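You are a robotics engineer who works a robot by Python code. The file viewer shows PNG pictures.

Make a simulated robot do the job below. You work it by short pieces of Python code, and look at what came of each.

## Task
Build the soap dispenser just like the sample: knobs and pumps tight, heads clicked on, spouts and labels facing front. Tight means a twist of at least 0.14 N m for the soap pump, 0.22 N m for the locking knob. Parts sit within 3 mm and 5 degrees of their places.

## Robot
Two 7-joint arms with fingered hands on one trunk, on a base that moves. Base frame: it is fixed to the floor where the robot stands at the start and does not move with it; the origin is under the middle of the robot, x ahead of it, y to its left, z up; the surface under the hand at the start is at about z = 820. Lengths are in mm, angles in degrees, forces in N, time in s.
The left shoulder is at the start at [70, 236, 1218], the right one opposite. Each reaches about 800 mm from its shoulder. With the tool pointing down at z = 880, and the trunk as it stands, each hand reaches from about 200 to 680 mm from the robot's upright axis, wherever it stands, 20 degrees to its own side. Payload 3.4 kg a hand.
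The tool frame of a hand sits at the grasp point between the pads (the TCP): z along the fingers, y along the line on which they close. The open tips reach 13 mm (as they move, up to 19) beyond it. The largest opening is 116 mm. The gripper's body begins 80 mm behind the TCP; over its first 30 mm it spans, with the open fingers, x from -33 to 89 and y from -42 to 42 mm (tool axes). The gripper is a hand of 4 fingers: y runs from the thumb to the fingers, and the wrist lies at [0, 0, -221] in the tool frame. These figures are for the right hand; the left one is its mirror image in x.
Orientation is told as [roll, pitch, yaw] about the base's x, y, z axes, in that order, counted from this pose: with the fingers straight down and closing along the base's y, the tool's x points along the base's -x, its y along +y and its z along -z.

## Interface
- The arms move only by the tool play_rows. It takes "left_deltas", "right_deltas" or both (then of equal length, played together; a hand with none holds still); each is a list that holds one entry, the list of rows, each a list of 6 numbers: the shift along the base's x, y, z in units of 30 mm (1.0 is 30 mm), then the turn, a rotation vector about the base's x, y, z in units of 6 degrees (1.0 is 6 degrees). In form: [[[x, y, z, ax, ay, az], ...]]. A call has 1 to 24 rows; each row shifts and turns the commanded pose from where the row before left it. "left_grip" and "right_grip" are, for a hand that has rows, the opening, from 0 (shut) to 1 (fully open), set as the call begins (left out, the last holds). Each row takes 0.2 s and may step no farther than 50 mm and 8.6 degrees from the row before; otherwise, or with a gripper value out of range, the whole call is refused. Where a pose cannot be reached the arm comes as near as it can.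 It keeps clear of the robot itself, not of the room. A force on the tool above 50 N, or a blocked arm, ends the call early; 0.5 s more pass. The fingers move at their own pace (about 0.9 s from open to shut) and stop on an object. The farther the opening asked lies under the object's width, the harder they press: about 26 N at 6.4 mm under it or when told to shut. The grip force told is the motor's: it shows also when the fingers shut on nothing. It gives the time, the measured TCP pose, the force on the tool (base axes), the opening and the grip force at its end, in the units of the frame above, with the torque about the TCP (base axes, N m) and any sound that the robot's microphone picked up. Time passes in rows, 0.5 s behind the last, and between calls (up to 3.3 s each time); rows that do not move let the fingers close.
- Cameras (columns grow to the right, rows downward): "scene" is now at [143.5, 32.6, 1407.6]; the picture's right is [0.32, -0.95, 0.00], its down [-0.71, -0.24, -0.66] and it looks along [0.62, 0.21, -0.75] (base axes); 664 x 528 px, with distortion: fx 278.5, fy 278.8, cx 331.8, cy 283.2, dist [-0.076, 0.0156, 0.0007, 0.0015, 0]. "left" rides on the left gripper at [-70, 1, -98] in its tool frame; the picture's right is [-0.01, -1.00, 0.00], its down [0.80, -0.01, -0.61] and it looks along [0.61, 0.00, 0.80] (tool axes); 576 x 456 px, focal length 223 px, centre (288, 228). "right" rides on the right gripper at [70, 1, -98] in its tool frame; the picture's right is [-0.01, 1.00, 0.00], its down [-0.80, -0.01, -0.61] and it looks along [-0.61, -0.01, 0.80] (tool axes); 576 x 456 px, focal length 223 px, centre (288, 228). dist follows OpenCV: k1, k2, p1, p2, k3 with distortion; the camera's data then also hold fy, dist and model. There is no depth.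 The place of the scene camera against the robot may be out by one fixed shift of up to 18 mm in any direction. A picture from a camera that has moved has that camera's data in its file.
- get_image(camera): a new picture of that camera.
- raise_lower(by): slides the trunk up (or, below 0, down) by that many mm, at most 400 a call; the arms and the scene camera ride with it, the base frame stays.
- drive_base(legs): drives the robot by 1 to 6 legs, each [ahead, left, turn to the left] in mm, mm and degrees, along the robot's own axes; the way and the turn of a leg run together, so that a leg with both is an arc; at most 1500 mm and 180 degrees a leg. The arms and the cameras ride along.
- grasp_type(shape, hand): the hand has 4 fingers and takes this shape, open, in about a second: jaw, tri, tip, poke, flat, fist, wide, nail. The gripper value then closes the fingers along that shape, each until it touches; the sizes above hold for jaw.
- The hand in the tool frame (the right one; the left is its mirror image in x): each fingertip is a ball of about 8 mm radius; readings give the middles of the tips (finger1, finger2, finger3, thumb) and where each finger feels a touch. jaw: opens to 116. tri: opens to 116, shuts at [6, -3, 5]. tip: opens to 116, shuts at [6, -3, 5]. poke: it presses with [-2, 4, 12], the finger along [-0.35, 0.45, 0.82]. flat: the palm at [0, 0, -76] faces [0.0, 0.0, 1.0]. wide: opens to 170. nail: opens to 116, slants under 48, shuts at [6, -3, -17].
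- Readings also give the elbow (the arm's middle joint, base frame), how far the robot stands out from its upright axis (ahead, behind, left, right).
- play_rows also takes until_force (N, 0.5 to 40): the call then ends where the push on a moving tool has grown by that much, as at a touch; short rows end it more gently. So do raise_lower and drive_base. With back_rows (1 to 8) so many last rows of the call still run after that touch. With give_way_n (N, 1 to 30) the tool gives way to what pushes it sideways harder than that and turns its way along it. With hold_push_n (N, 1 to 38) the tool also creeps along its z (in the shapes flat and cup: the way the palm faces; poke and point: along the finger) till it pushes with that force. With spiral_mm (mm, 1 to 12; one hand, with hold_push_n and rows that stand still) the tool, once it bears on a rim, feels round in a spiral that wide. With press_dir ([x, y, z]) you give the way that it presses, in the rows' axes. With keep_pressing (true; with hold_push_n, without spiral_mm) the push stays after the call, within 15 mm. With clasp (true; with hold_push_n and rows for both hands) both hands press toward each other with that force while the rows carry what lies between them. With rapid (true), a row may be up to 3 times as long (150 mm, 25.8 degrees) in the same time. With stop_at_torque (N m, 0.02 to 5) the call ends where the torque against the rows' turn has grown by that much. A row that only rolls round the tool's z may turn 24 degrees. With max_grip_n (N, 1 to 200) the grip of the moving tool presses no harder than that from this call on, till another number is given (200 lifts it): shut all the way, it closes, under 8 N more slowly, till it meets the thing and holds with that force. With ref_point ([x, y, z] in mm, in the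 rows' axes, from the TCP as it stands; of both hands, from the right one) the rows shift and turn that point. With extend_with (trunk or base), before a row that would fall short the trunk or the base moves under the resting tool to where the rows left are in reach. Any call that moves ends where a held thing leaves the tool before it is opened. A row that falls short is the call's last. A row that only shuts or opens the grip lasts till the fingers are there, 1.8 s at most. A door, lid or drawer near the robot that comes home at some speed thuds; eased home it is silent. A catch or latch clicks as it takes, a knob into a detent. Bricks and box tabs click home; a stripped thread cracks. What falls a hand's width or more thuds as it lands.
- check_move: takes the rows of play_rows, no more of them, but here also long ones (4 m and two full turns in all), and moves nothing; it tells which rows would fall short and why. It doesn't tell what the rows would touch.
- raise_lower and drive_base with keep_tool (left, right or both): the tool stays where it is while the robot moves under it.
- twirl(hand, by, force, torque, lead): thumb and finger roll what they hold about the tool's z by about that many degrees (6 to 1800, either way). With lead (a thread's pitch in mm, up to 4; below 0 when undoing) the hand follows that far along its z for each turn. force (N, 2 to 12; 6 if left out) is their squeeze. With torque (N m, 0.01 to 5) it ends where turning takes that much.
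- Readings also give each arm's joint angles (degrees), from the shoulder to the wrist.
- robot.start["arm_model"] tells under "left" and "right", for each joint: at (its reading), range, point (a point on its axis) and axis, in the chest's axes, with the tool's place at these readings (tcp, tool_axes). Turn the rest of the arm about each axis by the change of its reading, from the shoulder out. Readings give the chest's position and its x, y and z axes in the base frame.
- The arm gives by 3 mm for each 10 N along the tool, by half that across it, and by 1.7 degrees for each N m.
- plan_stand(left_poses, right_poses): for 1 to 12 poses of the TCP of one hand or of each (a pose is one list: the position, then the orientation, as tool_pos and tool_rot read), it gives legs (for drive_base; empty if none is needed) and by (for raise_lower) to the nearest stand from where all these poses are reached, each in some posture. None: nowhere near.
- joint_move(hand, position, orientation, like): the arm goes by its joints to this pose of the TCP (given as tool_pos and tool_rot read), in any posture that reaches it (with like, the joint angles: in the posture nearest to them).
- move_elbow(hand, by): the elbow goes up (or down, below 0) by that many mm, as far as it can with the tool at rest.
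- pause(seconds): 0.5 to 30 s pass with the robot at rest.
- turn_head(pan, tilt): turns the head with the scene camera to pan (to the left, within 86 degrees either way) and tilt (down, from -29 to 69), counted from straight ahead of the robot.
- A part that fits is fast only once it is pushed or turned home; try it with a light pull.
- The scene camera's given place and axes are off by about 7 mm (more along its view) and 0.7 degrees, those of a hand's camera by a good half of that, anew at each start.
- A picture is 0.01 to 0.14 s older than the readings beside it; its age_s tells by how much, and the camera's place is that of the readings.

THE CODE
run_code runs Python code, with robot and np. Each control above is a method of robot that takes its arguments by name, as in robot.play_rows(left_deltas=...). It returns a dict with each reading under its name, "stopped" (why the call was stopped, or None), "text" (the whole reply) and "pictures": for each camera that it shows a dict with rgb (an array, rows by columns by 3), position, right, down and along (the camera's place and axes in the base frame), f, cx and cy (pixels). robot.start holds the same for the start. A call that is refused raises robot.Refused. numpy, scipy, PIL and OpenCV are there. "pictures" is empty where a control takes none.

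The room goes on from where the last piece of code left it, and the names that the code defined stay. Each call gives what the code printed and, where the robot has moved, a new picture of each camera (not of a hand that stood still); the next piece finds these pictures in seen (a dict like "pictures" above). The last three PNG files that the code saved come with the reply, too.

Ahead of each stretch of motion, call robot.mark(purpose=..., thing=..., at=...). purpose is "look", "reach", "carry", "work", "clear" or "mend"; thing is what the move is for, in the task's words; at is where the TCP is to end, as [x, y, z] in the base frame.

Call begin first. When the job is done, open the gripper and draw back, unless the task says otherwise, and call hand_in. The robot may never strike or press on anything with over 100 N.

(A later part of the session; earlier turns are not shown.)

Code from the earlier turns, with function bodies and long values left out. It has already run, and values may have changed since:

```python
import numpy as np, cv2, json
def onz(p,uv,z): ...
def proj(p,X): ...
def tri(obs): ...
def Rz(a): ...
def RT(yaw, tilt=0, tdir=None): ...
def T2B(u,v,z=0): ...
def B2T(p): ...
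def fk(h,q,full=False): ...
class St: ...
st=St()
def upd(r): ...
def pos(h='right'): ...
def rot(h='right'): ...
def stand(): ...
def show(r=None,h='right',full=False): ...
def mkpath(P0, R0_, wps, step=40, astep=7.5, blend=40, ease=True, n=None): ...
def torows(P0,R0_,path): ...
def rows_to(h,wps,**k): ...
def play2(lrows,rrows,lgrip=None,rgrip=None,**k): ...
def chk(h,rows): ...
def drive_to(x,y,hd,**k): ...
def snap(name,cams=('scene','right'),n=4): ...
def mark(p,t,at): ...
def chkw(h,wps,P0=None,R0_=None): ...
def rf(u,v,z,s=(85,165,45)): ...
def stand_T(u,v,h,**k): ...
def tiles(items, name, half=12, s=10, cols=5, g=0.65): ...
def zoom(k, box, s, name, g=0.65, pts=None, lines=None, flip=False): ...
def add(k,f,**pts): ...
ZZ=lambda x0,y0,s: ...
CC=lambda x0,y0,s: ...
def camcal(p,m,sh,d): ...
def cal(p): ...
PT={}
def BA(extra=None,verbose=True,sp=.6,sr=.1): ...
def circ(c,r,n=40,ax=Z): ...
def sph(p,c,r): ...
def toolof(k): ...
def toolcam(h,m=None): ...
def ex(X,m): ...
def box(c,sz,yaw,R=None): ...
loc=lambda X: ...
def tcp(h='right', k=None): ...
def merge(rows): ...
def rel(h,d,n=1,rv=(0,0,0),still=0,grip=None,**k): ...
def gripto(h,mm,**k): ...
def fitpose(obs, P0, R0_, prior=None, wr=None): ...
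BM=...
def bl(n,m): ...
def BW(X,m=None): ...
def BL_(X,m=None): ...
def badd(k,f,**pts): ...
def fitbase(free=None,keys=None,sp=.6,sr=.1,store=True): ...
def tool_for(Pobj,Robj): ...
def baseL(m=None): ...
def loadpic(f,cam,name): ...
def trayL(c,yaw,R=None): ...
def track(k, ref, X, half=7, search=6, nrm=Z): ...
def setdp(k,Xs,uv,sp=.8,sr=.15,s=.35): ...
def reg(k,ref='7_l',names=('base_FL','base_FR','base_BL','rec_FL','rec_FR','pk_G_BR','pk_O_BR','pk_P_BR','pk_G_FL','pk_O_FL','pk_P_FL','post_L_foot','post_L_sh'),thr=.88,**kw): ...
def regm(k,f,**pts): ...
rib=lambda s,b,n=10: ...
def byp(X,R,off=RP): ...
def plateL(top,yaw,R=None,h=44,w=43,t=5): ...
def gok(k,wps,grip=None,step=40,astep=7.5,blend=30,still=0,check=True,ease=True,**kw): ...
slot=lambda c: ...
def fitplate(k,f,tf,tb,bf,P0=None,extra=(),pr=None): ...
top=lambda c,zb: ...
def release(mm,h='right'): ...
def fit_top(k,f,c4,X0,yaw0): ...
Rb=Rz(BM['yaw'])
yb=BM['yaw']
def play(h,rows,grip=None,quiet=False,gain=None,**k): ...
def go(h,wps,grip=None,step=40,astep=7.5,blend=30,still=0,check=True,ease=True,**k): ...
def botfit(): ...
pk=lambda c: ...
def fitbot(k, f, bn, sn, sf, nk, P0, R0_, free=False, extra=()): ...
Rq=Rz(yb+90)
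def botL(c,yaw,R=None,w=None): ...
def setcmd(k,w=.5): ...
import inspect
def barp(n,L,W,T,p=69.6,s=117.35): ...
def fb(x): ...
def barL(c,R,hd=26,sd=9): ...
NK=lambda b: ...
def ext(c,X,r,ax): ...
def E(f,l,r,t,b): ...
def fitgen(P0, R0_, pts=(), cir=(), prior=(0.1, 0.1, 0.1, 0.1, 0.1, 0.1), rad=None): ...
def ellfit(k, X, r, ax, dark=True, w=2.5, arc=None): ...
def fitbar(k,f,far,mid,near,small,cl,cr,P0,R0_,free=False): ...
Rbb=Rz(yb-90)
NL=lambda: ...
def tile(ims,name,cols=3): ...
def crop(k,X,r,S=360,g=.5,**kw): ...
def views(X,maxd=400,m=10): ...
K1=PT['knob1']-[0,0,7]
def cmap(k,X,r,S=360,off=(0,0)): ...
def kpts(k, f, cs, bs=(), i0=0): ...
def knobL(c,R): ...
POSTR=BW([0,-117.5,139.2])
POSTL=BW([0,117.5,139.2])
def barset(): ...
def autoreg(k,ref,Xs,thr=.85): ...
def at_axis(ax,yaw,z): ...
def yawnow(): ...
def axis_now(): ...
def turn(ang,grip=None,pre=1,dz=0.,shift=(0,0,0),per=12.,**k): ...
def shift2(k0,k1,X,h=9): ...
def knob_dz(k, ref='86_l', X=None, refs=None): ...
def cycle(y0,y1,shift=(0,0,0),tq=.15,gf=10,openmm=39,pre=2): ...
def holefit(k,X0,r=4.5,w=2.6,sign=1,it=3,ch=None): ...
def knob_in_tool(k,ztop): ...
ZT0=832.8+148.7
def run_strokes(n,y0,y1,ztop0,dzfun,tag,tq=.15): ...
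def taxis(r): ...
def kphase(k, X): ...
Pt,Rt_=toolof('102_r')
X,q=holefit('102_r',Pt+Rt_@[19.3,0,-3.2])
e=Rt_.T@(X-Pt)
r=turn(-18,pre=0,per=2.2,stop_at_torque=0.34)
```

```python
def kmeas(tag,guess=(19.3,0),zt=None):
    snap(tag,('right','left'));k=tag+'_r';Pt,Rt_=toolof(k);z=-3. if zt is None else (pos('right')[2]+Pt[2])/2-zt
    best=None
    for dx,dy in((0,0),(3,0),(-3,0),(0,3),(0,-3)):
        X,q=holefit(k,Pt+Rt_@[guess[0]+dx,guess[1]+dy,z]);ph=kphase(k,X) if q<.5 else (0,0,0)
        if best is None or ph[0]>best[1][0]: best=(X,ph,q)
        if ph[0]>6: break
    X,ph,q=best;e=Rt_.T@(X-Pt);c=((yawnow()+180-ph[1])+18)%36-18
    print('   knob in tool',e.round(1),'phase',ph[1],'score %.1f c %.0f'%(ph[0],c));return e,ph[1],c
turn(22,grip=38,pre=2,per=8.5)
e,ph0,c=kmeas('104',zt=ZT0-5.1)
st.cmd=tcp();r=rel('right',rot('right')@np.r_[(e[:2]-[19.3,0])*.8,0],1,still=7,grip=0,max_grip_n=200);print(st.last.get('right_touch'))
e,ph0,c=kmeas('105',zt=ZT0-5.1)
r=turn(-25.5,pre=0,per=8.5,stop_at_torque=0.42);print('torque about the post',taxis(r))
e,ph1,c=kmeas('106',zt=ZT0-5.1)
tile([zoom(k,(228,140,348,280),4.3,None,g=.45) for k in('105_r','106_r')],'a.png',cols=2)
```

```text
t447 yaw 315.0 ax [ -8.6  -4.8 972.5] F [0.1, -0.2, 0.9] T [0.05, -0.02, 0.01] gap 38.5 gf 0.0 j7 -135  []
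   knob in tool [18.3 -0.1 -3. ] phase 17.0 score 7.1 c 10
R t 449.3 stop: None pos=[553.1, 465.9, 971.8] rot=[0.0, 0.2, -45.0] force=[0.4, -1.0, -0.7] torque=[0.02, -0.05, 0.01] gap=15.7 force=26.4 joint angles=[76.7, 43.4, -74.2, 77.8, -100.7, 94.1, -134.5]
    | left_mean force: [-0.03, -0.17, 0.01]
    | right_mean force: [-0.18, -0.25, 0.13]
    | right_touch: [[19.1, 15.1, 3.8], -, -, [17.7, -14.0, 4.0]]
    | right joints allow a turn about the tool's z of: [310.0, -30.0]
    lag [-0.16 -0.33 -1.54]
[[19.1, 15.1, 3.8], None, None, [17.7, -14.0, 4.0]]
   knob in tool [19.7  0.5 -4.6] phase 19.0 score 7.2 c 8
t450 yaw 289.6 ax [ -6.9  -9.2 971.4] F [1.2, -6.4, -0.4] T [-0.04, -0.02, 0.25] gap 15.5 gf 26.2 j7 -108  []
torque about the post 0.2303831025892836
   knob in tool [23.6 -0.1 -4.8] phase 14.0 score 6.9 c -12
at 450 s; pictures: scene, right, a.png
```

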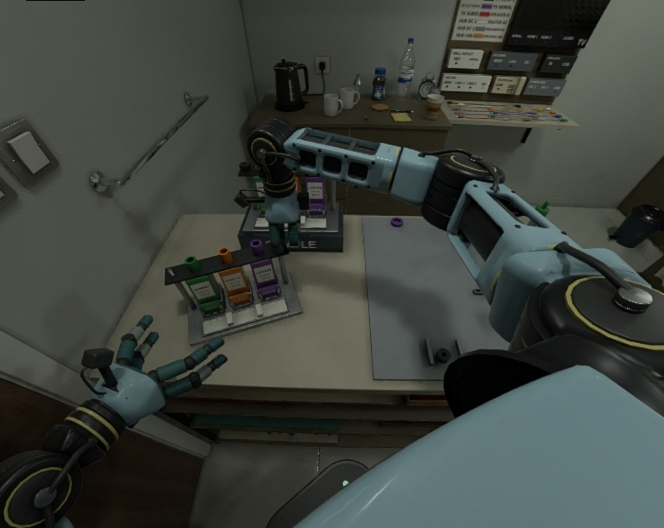

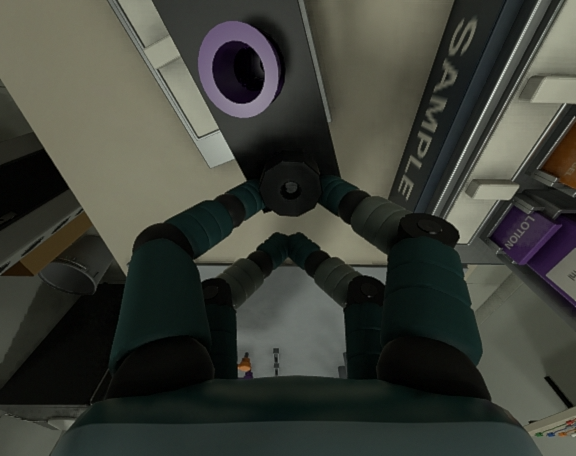

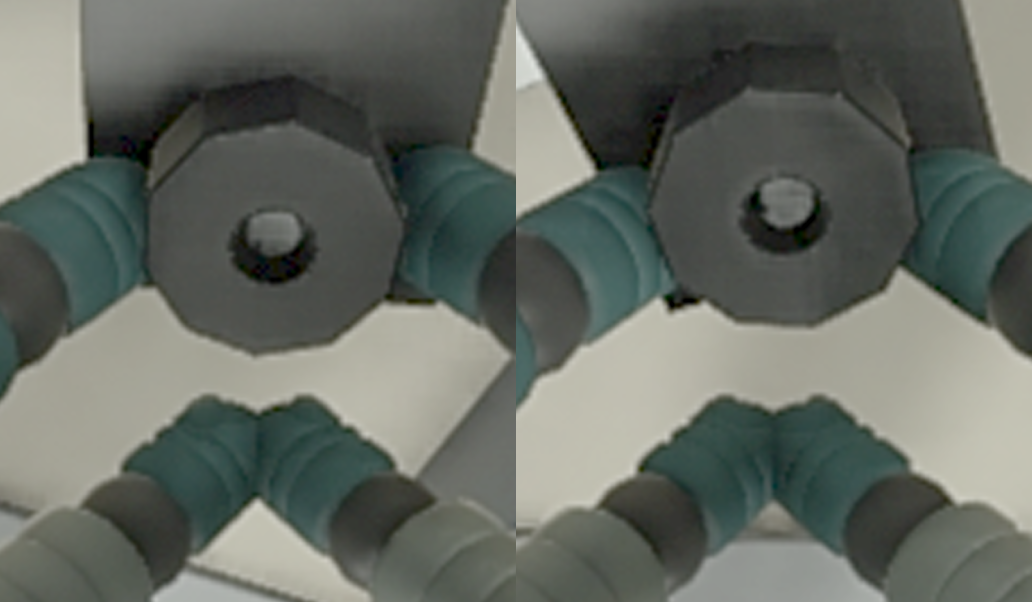

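```python
turn(18,grip=38,pre=2,per=8.5)
e,ph0,c=kmeas('107',zt=ZT0-5.1)
st.cmd=tcp();r=rel('right',rot('right')@np.r_[(e[:2]-[19.3,0])*.8,-1.2],1,still=9,grip=18/116,max_grip_n=200);print(st.last.get('right_touch'),st.last['right_fingertips'])
e,ph0,c=kmeas('108',zt=ZT0-5.1)
tile([zoom(k,(228,140,348,280),4.3,None,g=.45) for k in('105_r','108_r')],'a.png',cols=2)
```

```text
t453 yaw 307.5 ax [ -5.8  -4.6 974.2] F [-0.1, -0.3, 0.0] T [-0.01, 0.03, 0.02] gap 37.8 gf 0.1 j7 -127  []
   knob in tool [20.  -0.8 -2.7] phase 16.0 score 7.7 c 4
R t 455.4 stop: None pos=[552.3, 465.6, 975.3] rot=[0.1, 0.1, -52.5] force=[-0.3, -0.9, 0.1] torque=[0.0, -0.01, 0.01] gap=20.7 force=12.5 joint angles=[76.6, 43.8, -73.8, 78.8, -100.9, 94.5, -126.5]
    | left_mean force: [-0.02, -0.09, 0.02]
    | right_mean force: [0.12, -0.45, -0.11]
    | right_touch: [[18.4, 14.6, 4.7], -, -, [19.3, -13.8, 3.5]]
    | right joints allow a turn about the tool's z of: [300.0, -40.0]
    lag [-1.35  0.05  0.45]
[[18.4, 14.6, 4.7], None, None, [19.3, -13.8, 3.5]] [[18.8, 19.8, 5.3], [-18.9, 4.8, -0.3], [-19.1, -6.7, -0.1], [19.4, -19.8, 2.8]]
   knob in tool [19.2  0.1 -1. ] phase 16.0 score 7.1 c 4
at 455 s; pictures: scene, right, a.png
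```

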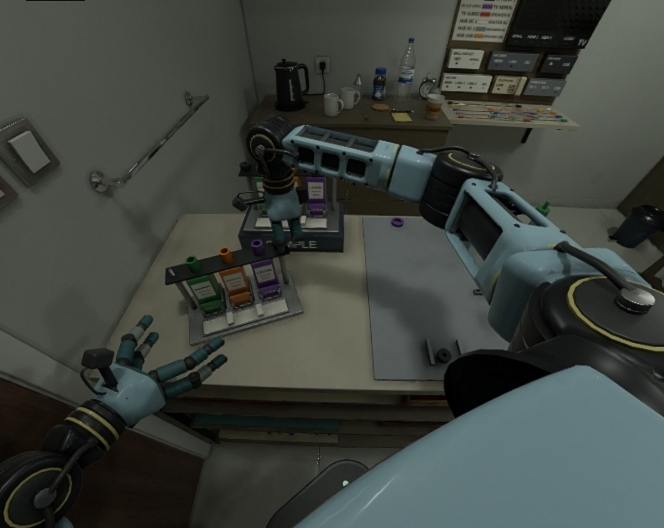

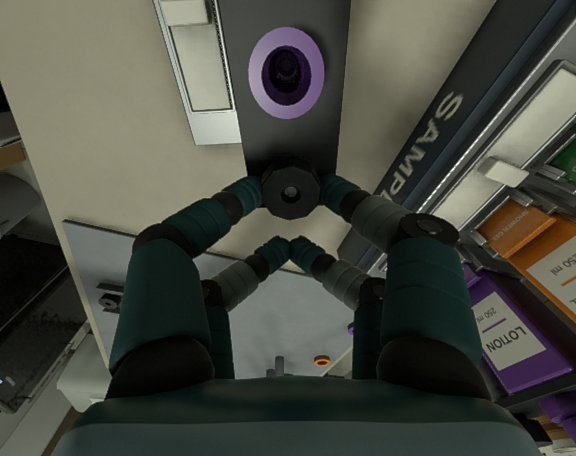

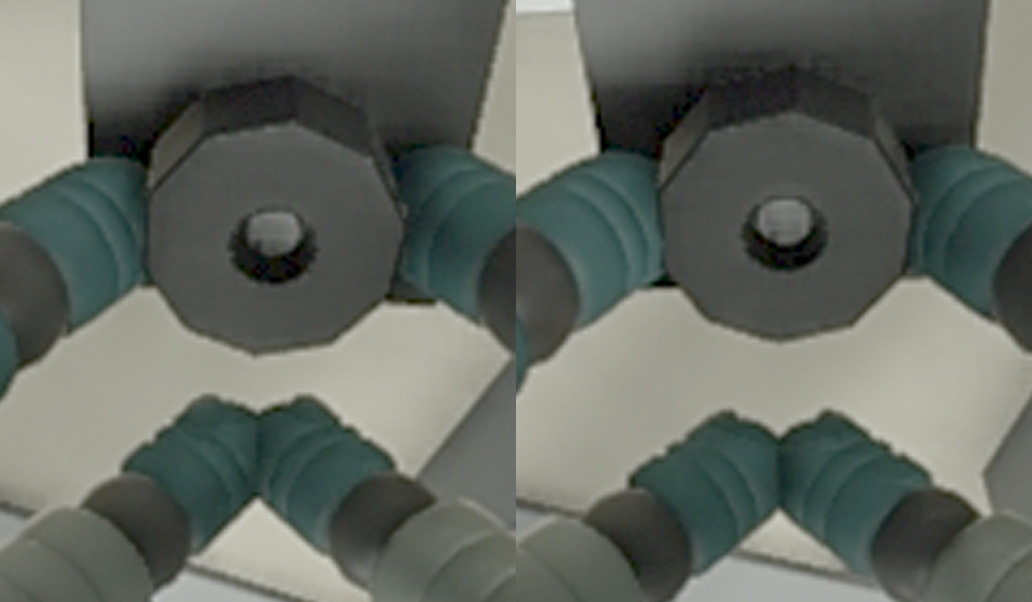

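```python
r=rel('right',[0,0,0],1,still=6,grip=12/116);print(st.last.get('right_touch'),st.last['right_fingertips'])
snap('109',('right',))
tile([zoom(k,(238,160,348,270),4.8,None,g=.45) for k in('105_r','109_r','108_r','84_r')],'a.png',cols=2)
```

```text
R t 457.0 stop: None pos=[552.1, 465.6, 975.1] rot=[0.2, 0.1, -52.5] force=[-0.4, -0.1, -0.3] torque=[-0.02, -0.05, 0.04] gap=20.7 force=26.3 joint angles=[76.6, 43.8, -73.8, 78.9, -101.0, 94.5, -126.5]
    | left_mean force: [-0.05, 0.17, 0.08]
    | right_mean force: [-0.14, -0.49, 0.13]
    | right_touch: [[18.8, 14.6, 5.1], -, -, [19.1, -13.8, 4.1]]
    | right joints allow a turn about the tool's z of: [300.0, -40.0]
    lag [-1.07  0.06  0.1 ]
[[18.8, 14.6, 5.1], None, None, [19.1, -13.8, 4.1]] [[18.9, 19.0, 5.4], [-19.2, 4.0, 0.2], [-19.0, -5.7, 0.4], [17.8, -19.1, 4.6]]
at 457 s; pictures: scene, a.png
```

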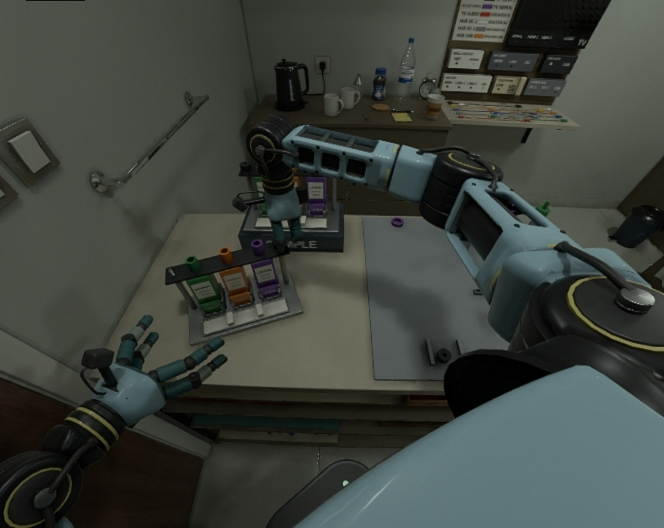

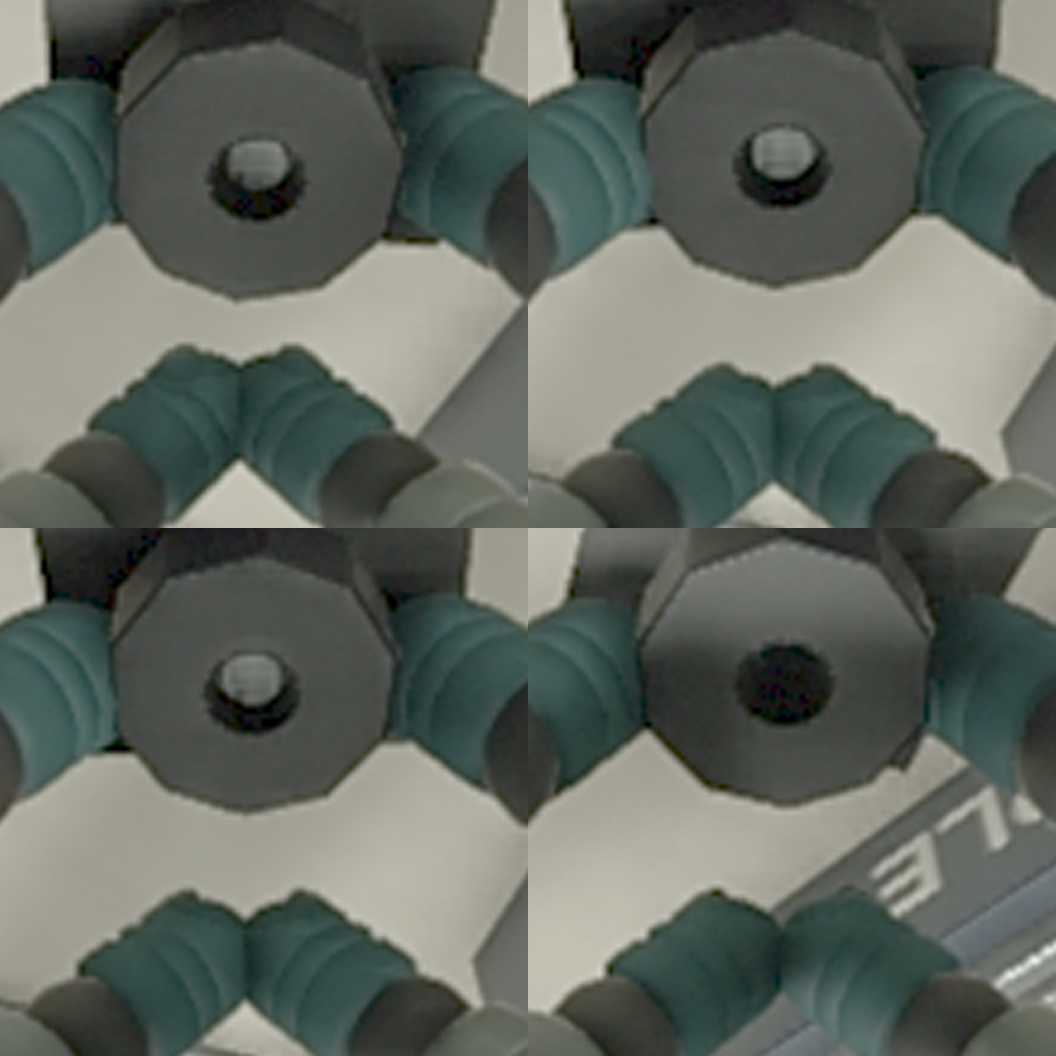

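```python
r=turn(-21,pre=0,per=2.1,stop_at_torque=0.30);print('torque about the post',taxis(r),st.last.get('right_touch'),st.last['right_fingertips'])
e,ph1,c=kmeas('110',zt=ZT0-5.1)
tile([zoom(k,(228,140,348,280),4.3,None,g=.45) for k in('109_r','110_r')],'a.png',cols=2)
```

```text
t461 yaw 287.0 ax [ -6.3  -8.1 973.7] F [3.2, -8.0, 0.4] T [-0.02, -0.04, 0.33] gap 20.7 gf 26.8 j7 -105  []
torque about the post 0.34391919051908654 [[18.4, 14.5, 4.2], None, None, [19.9, -15.3, 4.8]] [[18.7, 18.2, 4.0], [-19.2, 4.0, 0.2], [-19.0, -5.7, 0.4], [17.8, -19.1, 4.6]]
   knob in tool [23.5 -0.2 -2.9] phase 12.0 score 6.7 c -13
at 461 s; pictures: scene, right, a.png
```

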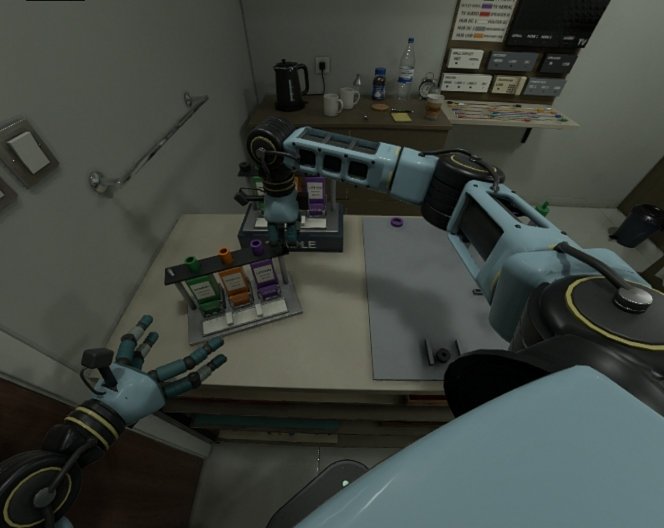

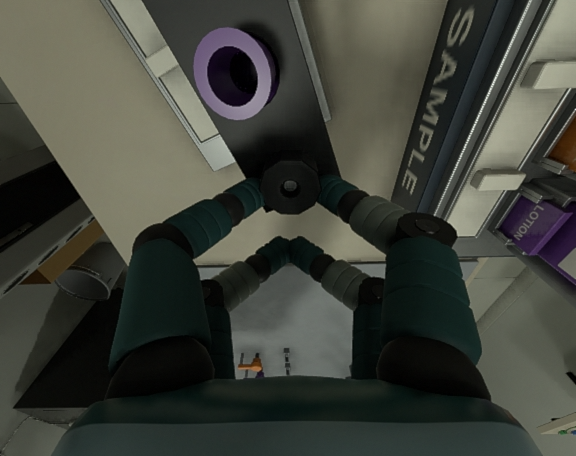

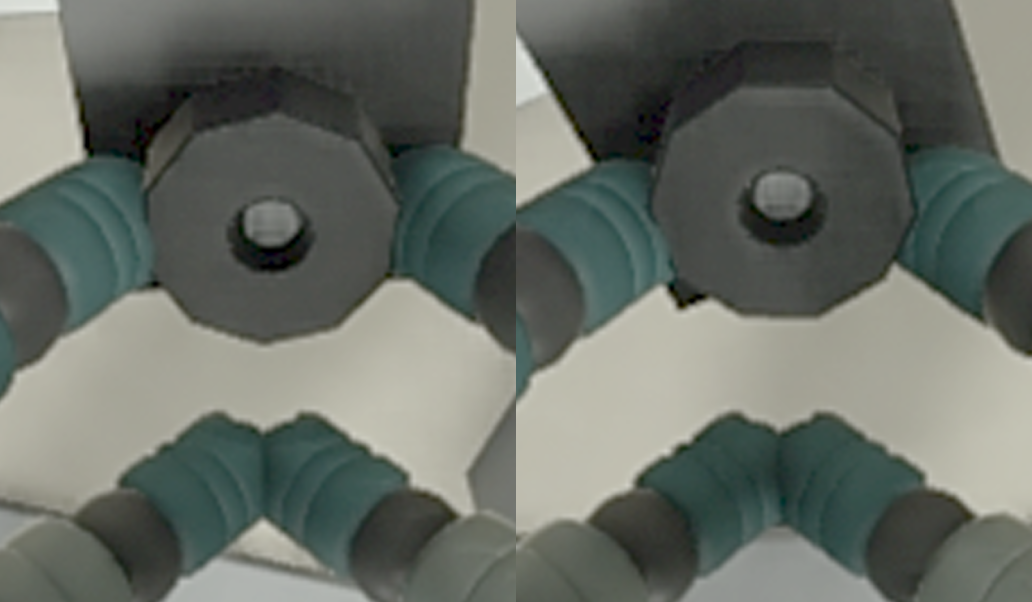

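```python
mark('clear','locking knob',pos('right')+[0,0,45])
release(40);st.cmd=tcp();P,R=st.cmd
go('right',[(P+[0,0,48],R)],step=25)
snap('111',('scene','right','left'))
zoom('111_l',(130,40,370,280),4.4,'a.png',g=.6)
zoom('49_r',(130,10,290,150),6.5,'b.png',g=.5)
zoom('111_r',(168,0,388,240),4.4,'c.png',g=.6)
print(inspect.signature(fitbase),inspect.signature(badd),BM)
```

```text
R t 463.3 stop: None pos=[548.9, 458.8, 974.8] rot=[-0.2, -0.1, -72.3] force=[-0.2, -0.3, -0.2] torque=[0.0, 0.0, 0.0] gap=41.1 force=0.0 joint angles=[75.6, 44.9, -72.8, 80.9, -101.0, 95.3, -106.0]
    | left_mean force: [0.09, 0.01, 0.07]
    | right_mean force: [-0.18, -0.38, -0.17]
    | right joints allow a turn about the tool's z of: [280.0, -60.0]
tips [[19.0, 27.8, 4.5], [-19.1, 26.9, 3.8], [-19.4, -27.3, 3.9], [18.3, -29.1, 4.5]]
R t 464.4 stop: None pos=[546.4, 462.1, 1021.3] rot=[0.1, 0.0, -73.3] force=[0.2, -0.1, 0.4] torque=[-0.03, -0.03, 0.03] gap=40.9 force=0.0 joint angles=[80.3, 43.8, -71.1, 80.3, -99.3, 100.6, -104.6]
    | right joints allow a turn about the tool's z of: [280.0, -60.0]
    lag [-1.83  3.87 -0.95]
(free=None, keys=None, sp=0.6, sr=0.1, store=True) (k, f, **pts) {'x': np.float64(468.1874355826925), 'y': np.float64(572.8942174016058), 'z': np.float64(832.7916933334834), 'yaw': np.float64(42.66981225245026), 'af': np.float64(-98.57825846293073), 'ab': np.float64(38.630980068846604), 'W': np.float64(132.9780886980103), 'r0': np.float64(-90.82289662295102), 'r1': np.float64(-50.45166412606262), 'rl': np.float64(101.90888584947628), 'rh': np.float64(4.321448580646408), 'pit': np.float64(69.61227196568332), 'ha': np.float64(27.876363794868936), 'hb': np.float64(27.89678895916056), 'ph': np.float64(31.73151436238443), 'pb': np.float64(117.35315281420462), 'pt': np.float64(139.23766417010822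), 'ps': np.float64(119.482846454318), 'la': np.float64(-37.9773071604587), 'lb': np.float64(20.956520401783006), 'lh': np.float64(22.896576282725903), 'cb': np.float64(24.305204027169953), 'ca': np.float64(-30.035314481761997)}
at 464 s; pictures: scene, right, a.png, b.png, c.png
```

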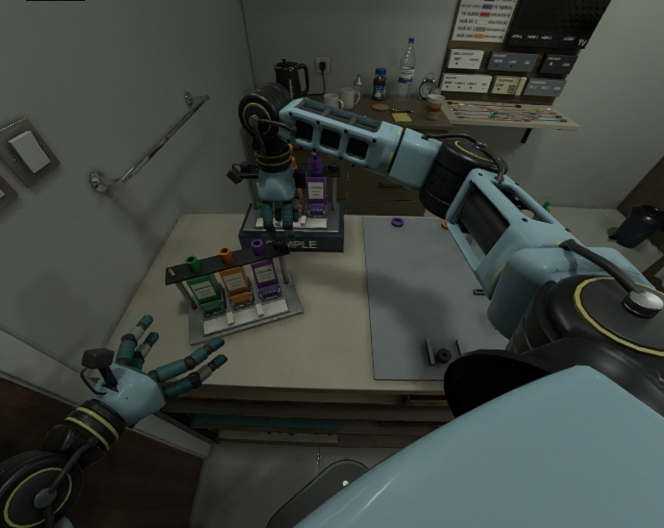

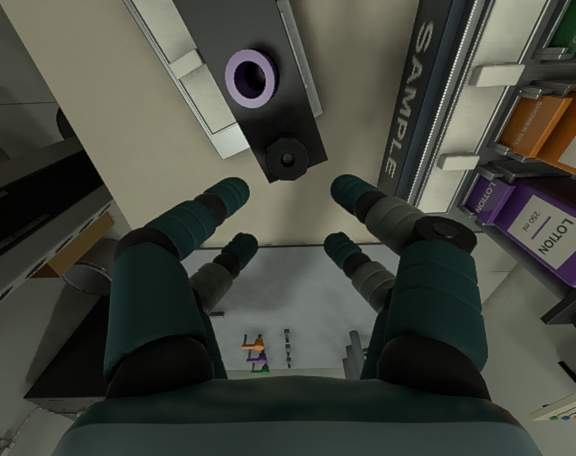

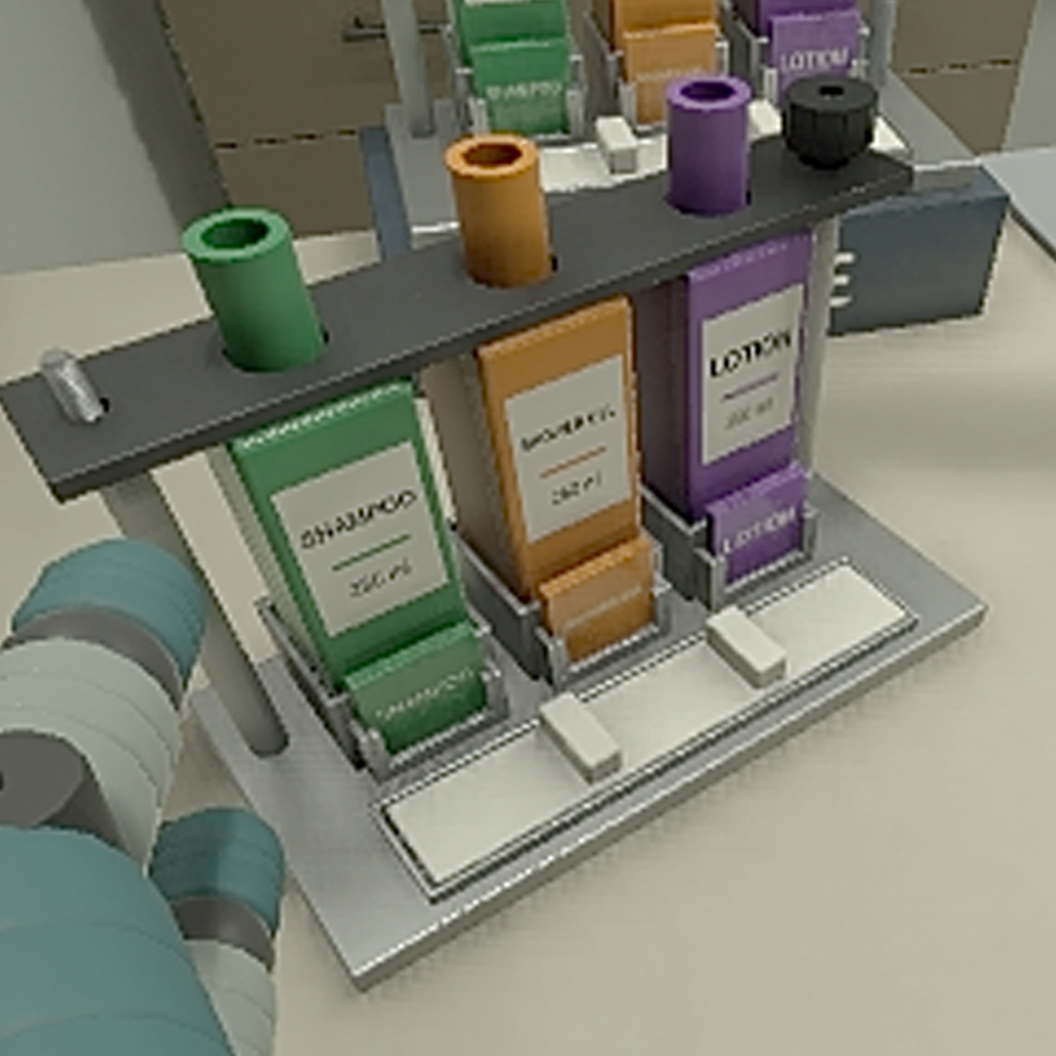

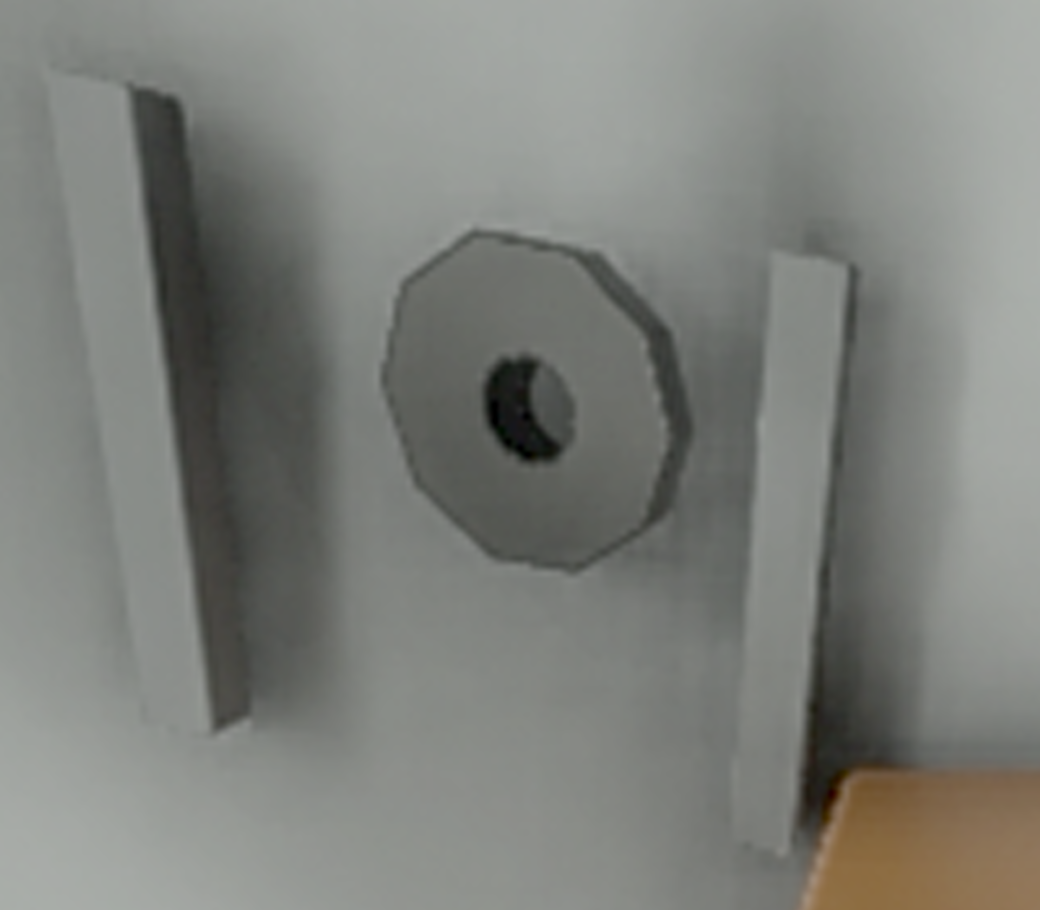

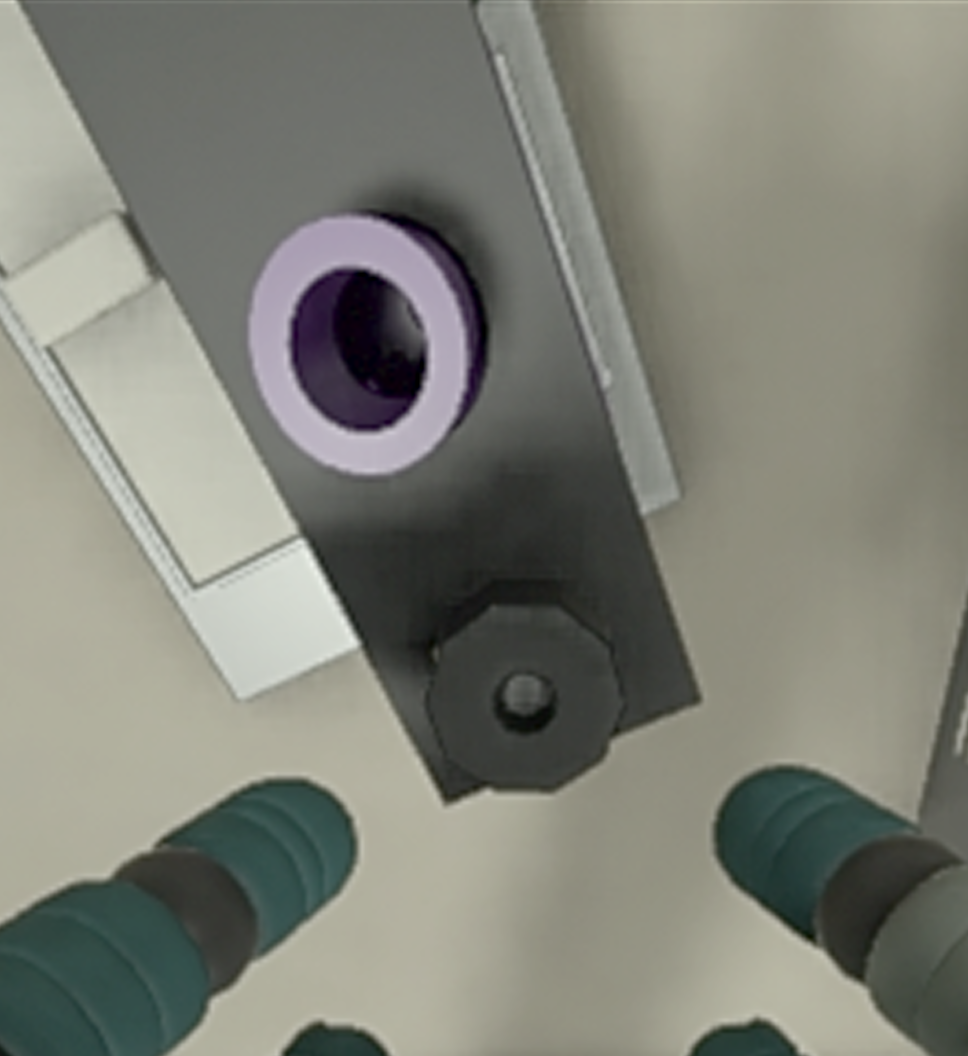

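```python
def sethold(P,R):
    global yb,Rb,Rq,Rbb,POSTR,POSTL
    BM['x'],BM['y']=P[0],P[1];BM['yaw']=yb=np.degrees(np.arctan2(R[1,0],R[0,0]));Rb=Rz(yb);Rq=Rz(yb+90);Rbb=Rz(yb-90)
    POSTR=BW([0,-117.5,139.2]);POSTL=BW([0,117.5,139.2]);print('holder',P.round(1),round(yb,2),'check',BW([0,100,0])-(np.r_[P[:2],BM['z']]+Rb@[0,100,0]))
fl=ZZ(130,40,4.4);fr=ZZ(168,0,4.4)
autoreg('111_l','83_l',[PT['ringP'],PT['ringO'],PT['matFL'],PT['knob1'],T2B(800,160,850),T2B(800,260,850)],thr=.9)
pts=[('111_l',bl('base_FL',BM),fl(358,975)),('111_l',bl('base_FR',BM),fl(988,606)),('111_l',(0,117.5,139.2),fl(54,358)),('111_l',(0,-117.5,143.6),fl(832,91)),
('111_r',bl('base_FR',BM),fr(243,700)),('111_r',bl('base_BR',BM),fr(681,495)),('111_r',(0,-117.5,143.6),fr(525,700))]
P_,R_=fitgen(BW([0,0,0]),Rb,pts=pts,prior=(.01,.01,5,50,50,0));print(P_-BW([0,0,0]));sethold(P_,R_)
f=ZZ(130,10,6.5);f8=cmap('48_r',K1,55)
K1t,e=tri([(cal('49_r'),f(530,408)),(cal('48_r'),f8(177,183)),(cal('66_l'),cmap('66_l',K1,55,off=(720,0))(919,164))]);print(B2T(K1t),e)
K1t=onz(cal('49_r'),f(530,408),848.);print(B2T(K1t))
X=onz(cal('49_r'),np.array([f(*p) for p in[(476,231),(572,252),(647,336),(670,437),(647,530),(575,574),(490,559),(415,484),(383,380),(403,283)]]),848.)-K1t;print(np.hypot(X[:,0],X[:,1]).round(1),(np.degrees(np.arctan2(X[:,1],X[:,0]))%36).round(1))
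# rail height: top and bottom of one vertical edge
B_=onz(cal('49_r'),f(252,718),829.);hs=np.linspace(3,25,100);e=[np.linalg.norm(proj(cal('49_r'),B_+[0,0,h])-f(213,735)) for h in hs];H=hs[np.argmin(e)];print('rail h',H,min(e))
for p in[(48,72),(128,84),(213,735),(143,725),(773,251),(851,264),(787,856),(731,842)]: print(B2T(onz(cal('49_r'),f(*p),829+H)).round(1)[:2]-B2T(K1t)[:2].round(1))
```

```text
reg 111_l 5 pts [-0.96  0.46  0.59  0.1   0.15  0.09] rms 0.94
res [-0.4 -0.5 -0.2 -0.4  1.7  0.9  0.   0.9 -1.2 -0.7  0.3 -0.2  0.4 -0.3] rad 0.0
[-2.37 -0.14  0.09]
holder [465.8 572.8 832.9] 39.16 check [0. 0. 0.]
[461.59 -70.04 846.88] [array([-0.4,  1.4]), array([ 0.4, -0.5]), array([0.3, 0.2])]
[460.63 -69.46 848.  ]
[14.3 14.2 14.2 14.2 14.9 15.  15.2 15.  14.6 14.5] [2.7 1.3 0.1 1.4 1.2 0.3 1.5 1.5 2.2 3.2]
rail h 10.777777777777779 0.5635513047559426
[-16.8 -47.3]
[-17.5 -40. ]
[ 41.8 -39.5]
[ 42.4 -47.6]
[-17.6  22.1]
[-18.2  30. ]
[42.  29.8]
[41.7 22.7]
at 464 s; pictures: none, as the robot has not moved
```

```python
K1t=np.r_[T2B(461,-69.7,0)[:2],847.6];Rk=RT(109.5)
Pk=byp(K1t-[0,0,5],Rk,np.array([20.5,0,4.6]))[0]
mark('reach','locking knob',Pk)
stand_T(75,205,40);st.cmd=tcp()
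P,R=st.cmd
wps=[(T2B(600,250,1030),RT(235)),(T2B(520,60,985),RT(160)),(Pk+[0,0,70],Rk),(Pk+[0,0,26],Rk)]
go('right',wps,grip=38/116,blend=40,astep=8.4,still=1)
snap('112',('scene','right','left'))
zoom('112_r',(188,70,388,310),4.2,'a.png',g=.5,lines=knobL(K1t,Rz(1.5)))
```

```text
drive None [ 14.9 215.3  57.9] T [ 79.65 200.58]
Traceback (most recent call last):
  File "code165", line 7, in <module>
    go('right',wps,grip=38/116,blend=40,astep=8.4,still=1)
    ~~^^^^^^^^^^^^^^^^^^^^^^^^^^^^^^^^^^^^^^^^^^^^^^^^^^^^
  File "code72", line 21, in go
    if 'every row' not in t: raise Exception(t[:500])
                             ^^^^^^^^^^^^^^^^^^^^^^^^
Exception: right hand would fall short: row 17, 18, 19, 20, 21 (row 17: joint 4 at its end (1 is at the shoulder); short by 16.0 mm and 5.0 degrees; another posture of the arm reaches the last pose; with extend_with the robot looks for a place from which the rows are in reach)
right fingertips at the last pose, as now bent (base frame): [[433.0, 66.0, 869.0], [421.0, 102.0, 870.0], [473.0, 120.0, 869.0], [487.0, 86.0, 870.0]]
at 466 s; pictures: scene, right, left
```

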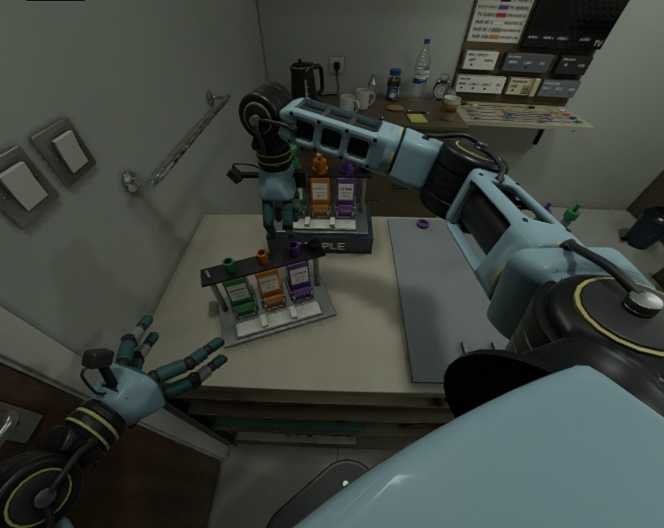

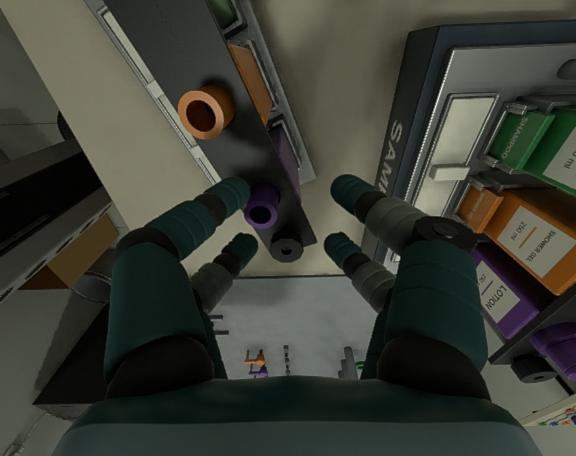

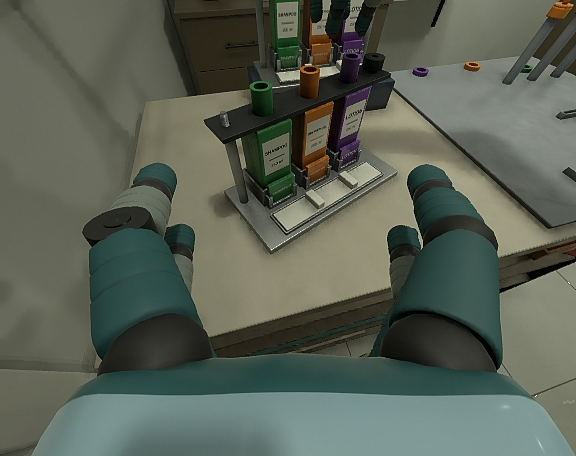

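```python
snap('112',('scene','right','left'))
for wps in ([(T2B(610,230,1030),RT(235)),(T2B(570,20,930),RT(160)),(T2B(500,-45,885),Rk),(Pk+[0,0,26],Rk),(Pk,Rk)],[(T2B(610,230,1030),RT(235)),(T2B(570,20,930),RT(160)),(T2B(500,-45,870),Rk),(Pk+[0,0,18],Rk),(Pk,Rk)]):
    chkw('right',wps)
print(robot.start['arm_model']['right'])
```

```text
CHK every row is in reach
CHK every row is in reach
{'at': [102.44, 16.77, -67.71, 90.91, -76.5, 115.02, 169.54], 'range': [[-66.0, 170.0], [-23.0, 147.0], [-147.0, 147.0], [2.0, 144.0], [-164.0, 164.0], [-115.0, 115.0], [-172.0, 172.0]], 'point': [[67.2, -170.7, 0.0], [67.2, -237.6, 0.0], [143.9, -261.3, 17.0], [327.9, -291.2, 69.2], [370.6, -212.6, 116.7], [404.2, -29.0, 204.6], [404.5, -28.8, 149.6]], 'axis': [[0.0, -1.0, -0.0012], [0.2177, 0.0012, -0.976], [0.9345, -0.2888, 0.208], [-0.3082, -0.3643, 0.8788], [0.163, 0.8899, 0.4261], [-0.9833, 0.182, -0.0038], [0.0044, 0.0027, -1.0]], 'slides': [False, False, False, False, False, False, False], 'tcp': [405.2, -28.4, -16.8], 'tool_axes': [[-1.0, 0.0004, -0.0044], [0.0004, 1.0, 0.0027], [0.0044, 0.0027, -1.0]]}
at 466 s; pictures: scene
```

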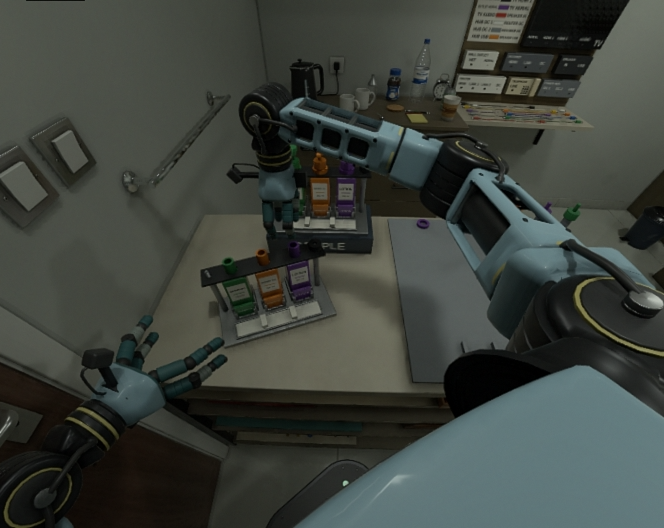

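```python
go('right',[(T2B(610,230,1030),RT(235)),(T2B(570,20,930),RT(160)),(T2B(500,-45,885),Rk),(Pk+[0,0,24],Rk)],grip=37/116,blend=30,astep=8.4,still=1)
snap('113',('scene','right','left'))
zoom('113_r',(188,70,388,310),4.2,'a.png',g=.5,lines=knobL(K1t,Rz(1.5)))
```

```text
R t 473.0 stop: None pos=[455.2, 90.4, 873.5] rot=[0.3, 0.2, 109.6] force=[0.1, 0.2, 0.6] torque=[0.0, 0.01, 0.01] gap=36.0 force=0.2 joint angles=[56.9, 136.2, -107.0, 141.7, -108.6, 47.0, 47.5]
    | right joints allow a turn about the tool's z of: [130.0, -300.0]
    lag [ 1.46 -1.51  1.27]
at 473 s; pictures: scene, right, a.png
```

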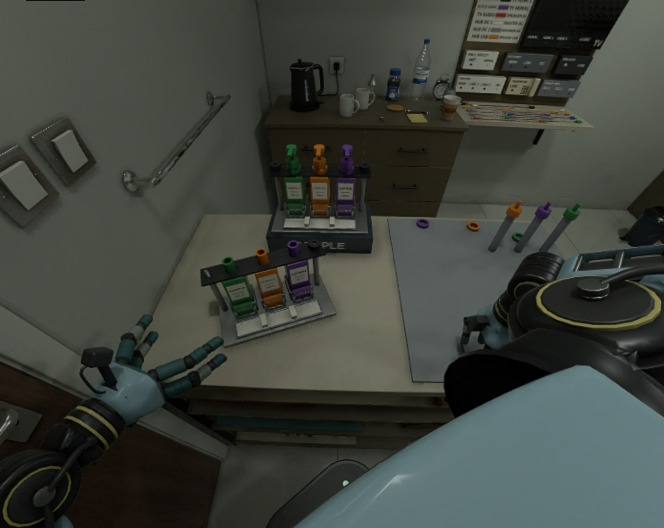

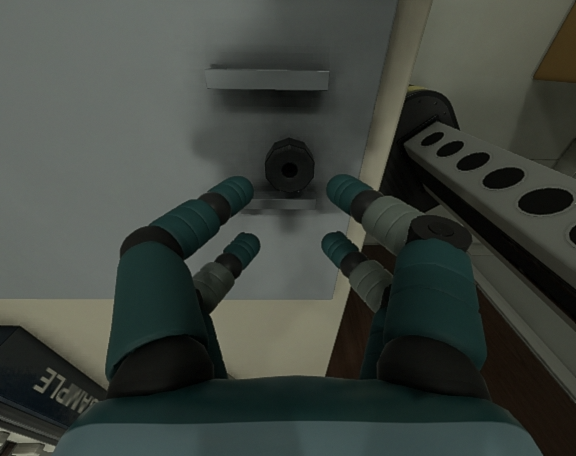

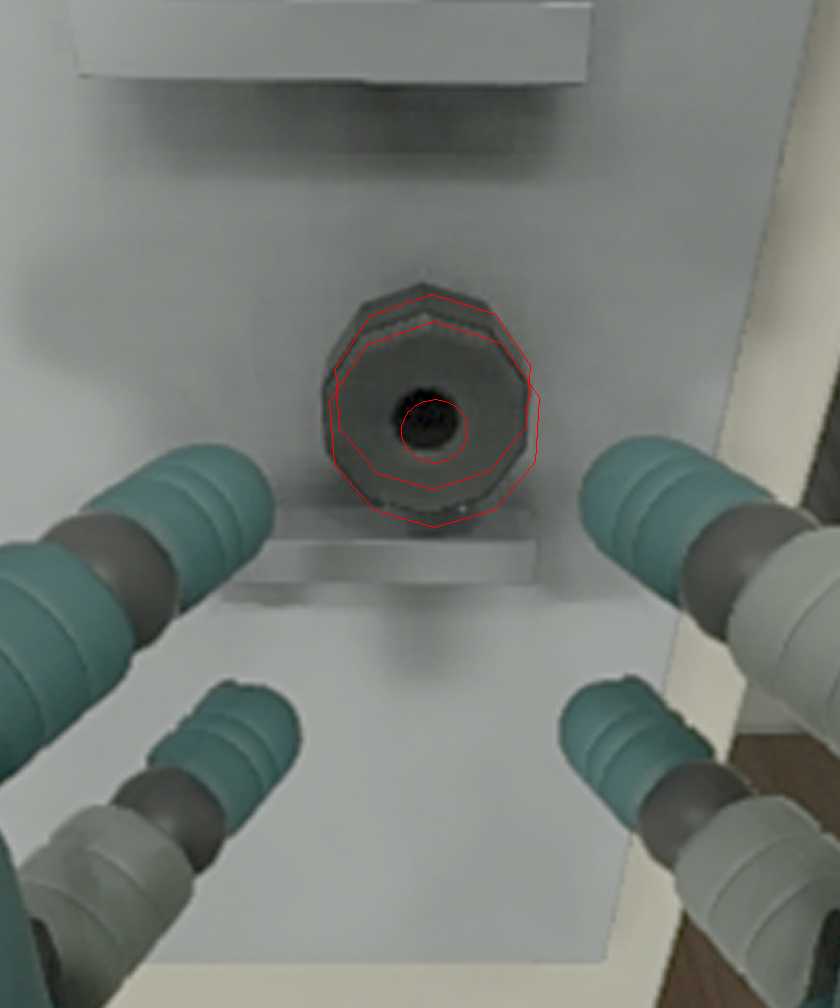

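```python
Pt,Rt_=toolof('113_r');X,q=holefit('113_r',K1t+Rt_@[1.8,-1.1,0]);print(X-K1t,q,kphase('113_r',X),Rt_.T@(X-Pt))
f=ZZ(188,70,4.2);print('rail far edge in tool',Rt_.T@(onz(cal('113_r'),f(400,584),839.8)-Pt))
setcmd('113_r',.3)
Pk=byp(X-[0,0,5.3],Rk,np.array([20.3,0,4.6]))[0]
go('right',[(Pk,Rk)],step=7,still=1,until_force=3)
print(st.last.get('right_touch'))
e,ph,c=kmeas('114',guess=(20.3,0),zt=847.6)
zoom('114_r',(208,130,378,300),5,'a.png',g=.5)
```

```text
[ 1.72 -1.27  0.01] 0.10328471175345336 (np.float32(5.268561), np.float64(0.0), 14.7) [21.42 -0.24 23.95]
rail far edge in tool [-9.74 -4.59 31.57]
R t 474.6 stop: None pos=[455.7, 91.4, 846.8] rot=[0.3, 0.2, 109.6] force=[0.2, 0.5, 0.6] torque=[-0.01, -0.02, 0.02] gap=36.0 force=0.0 joint angles=[57.5, 131.3, -111.8, 138.6, -114.1, 44.1, 51.7]
    | right joints allow a turn about the tool's z of: [130.0, -300.0]
    lag [-0.39 -0.15 -0.14]
None
   knob in tool [21.   0.  -0.8] phase 9.0 score 4.7 c -7
at 475 s; pictures: scene, right, a.png
```

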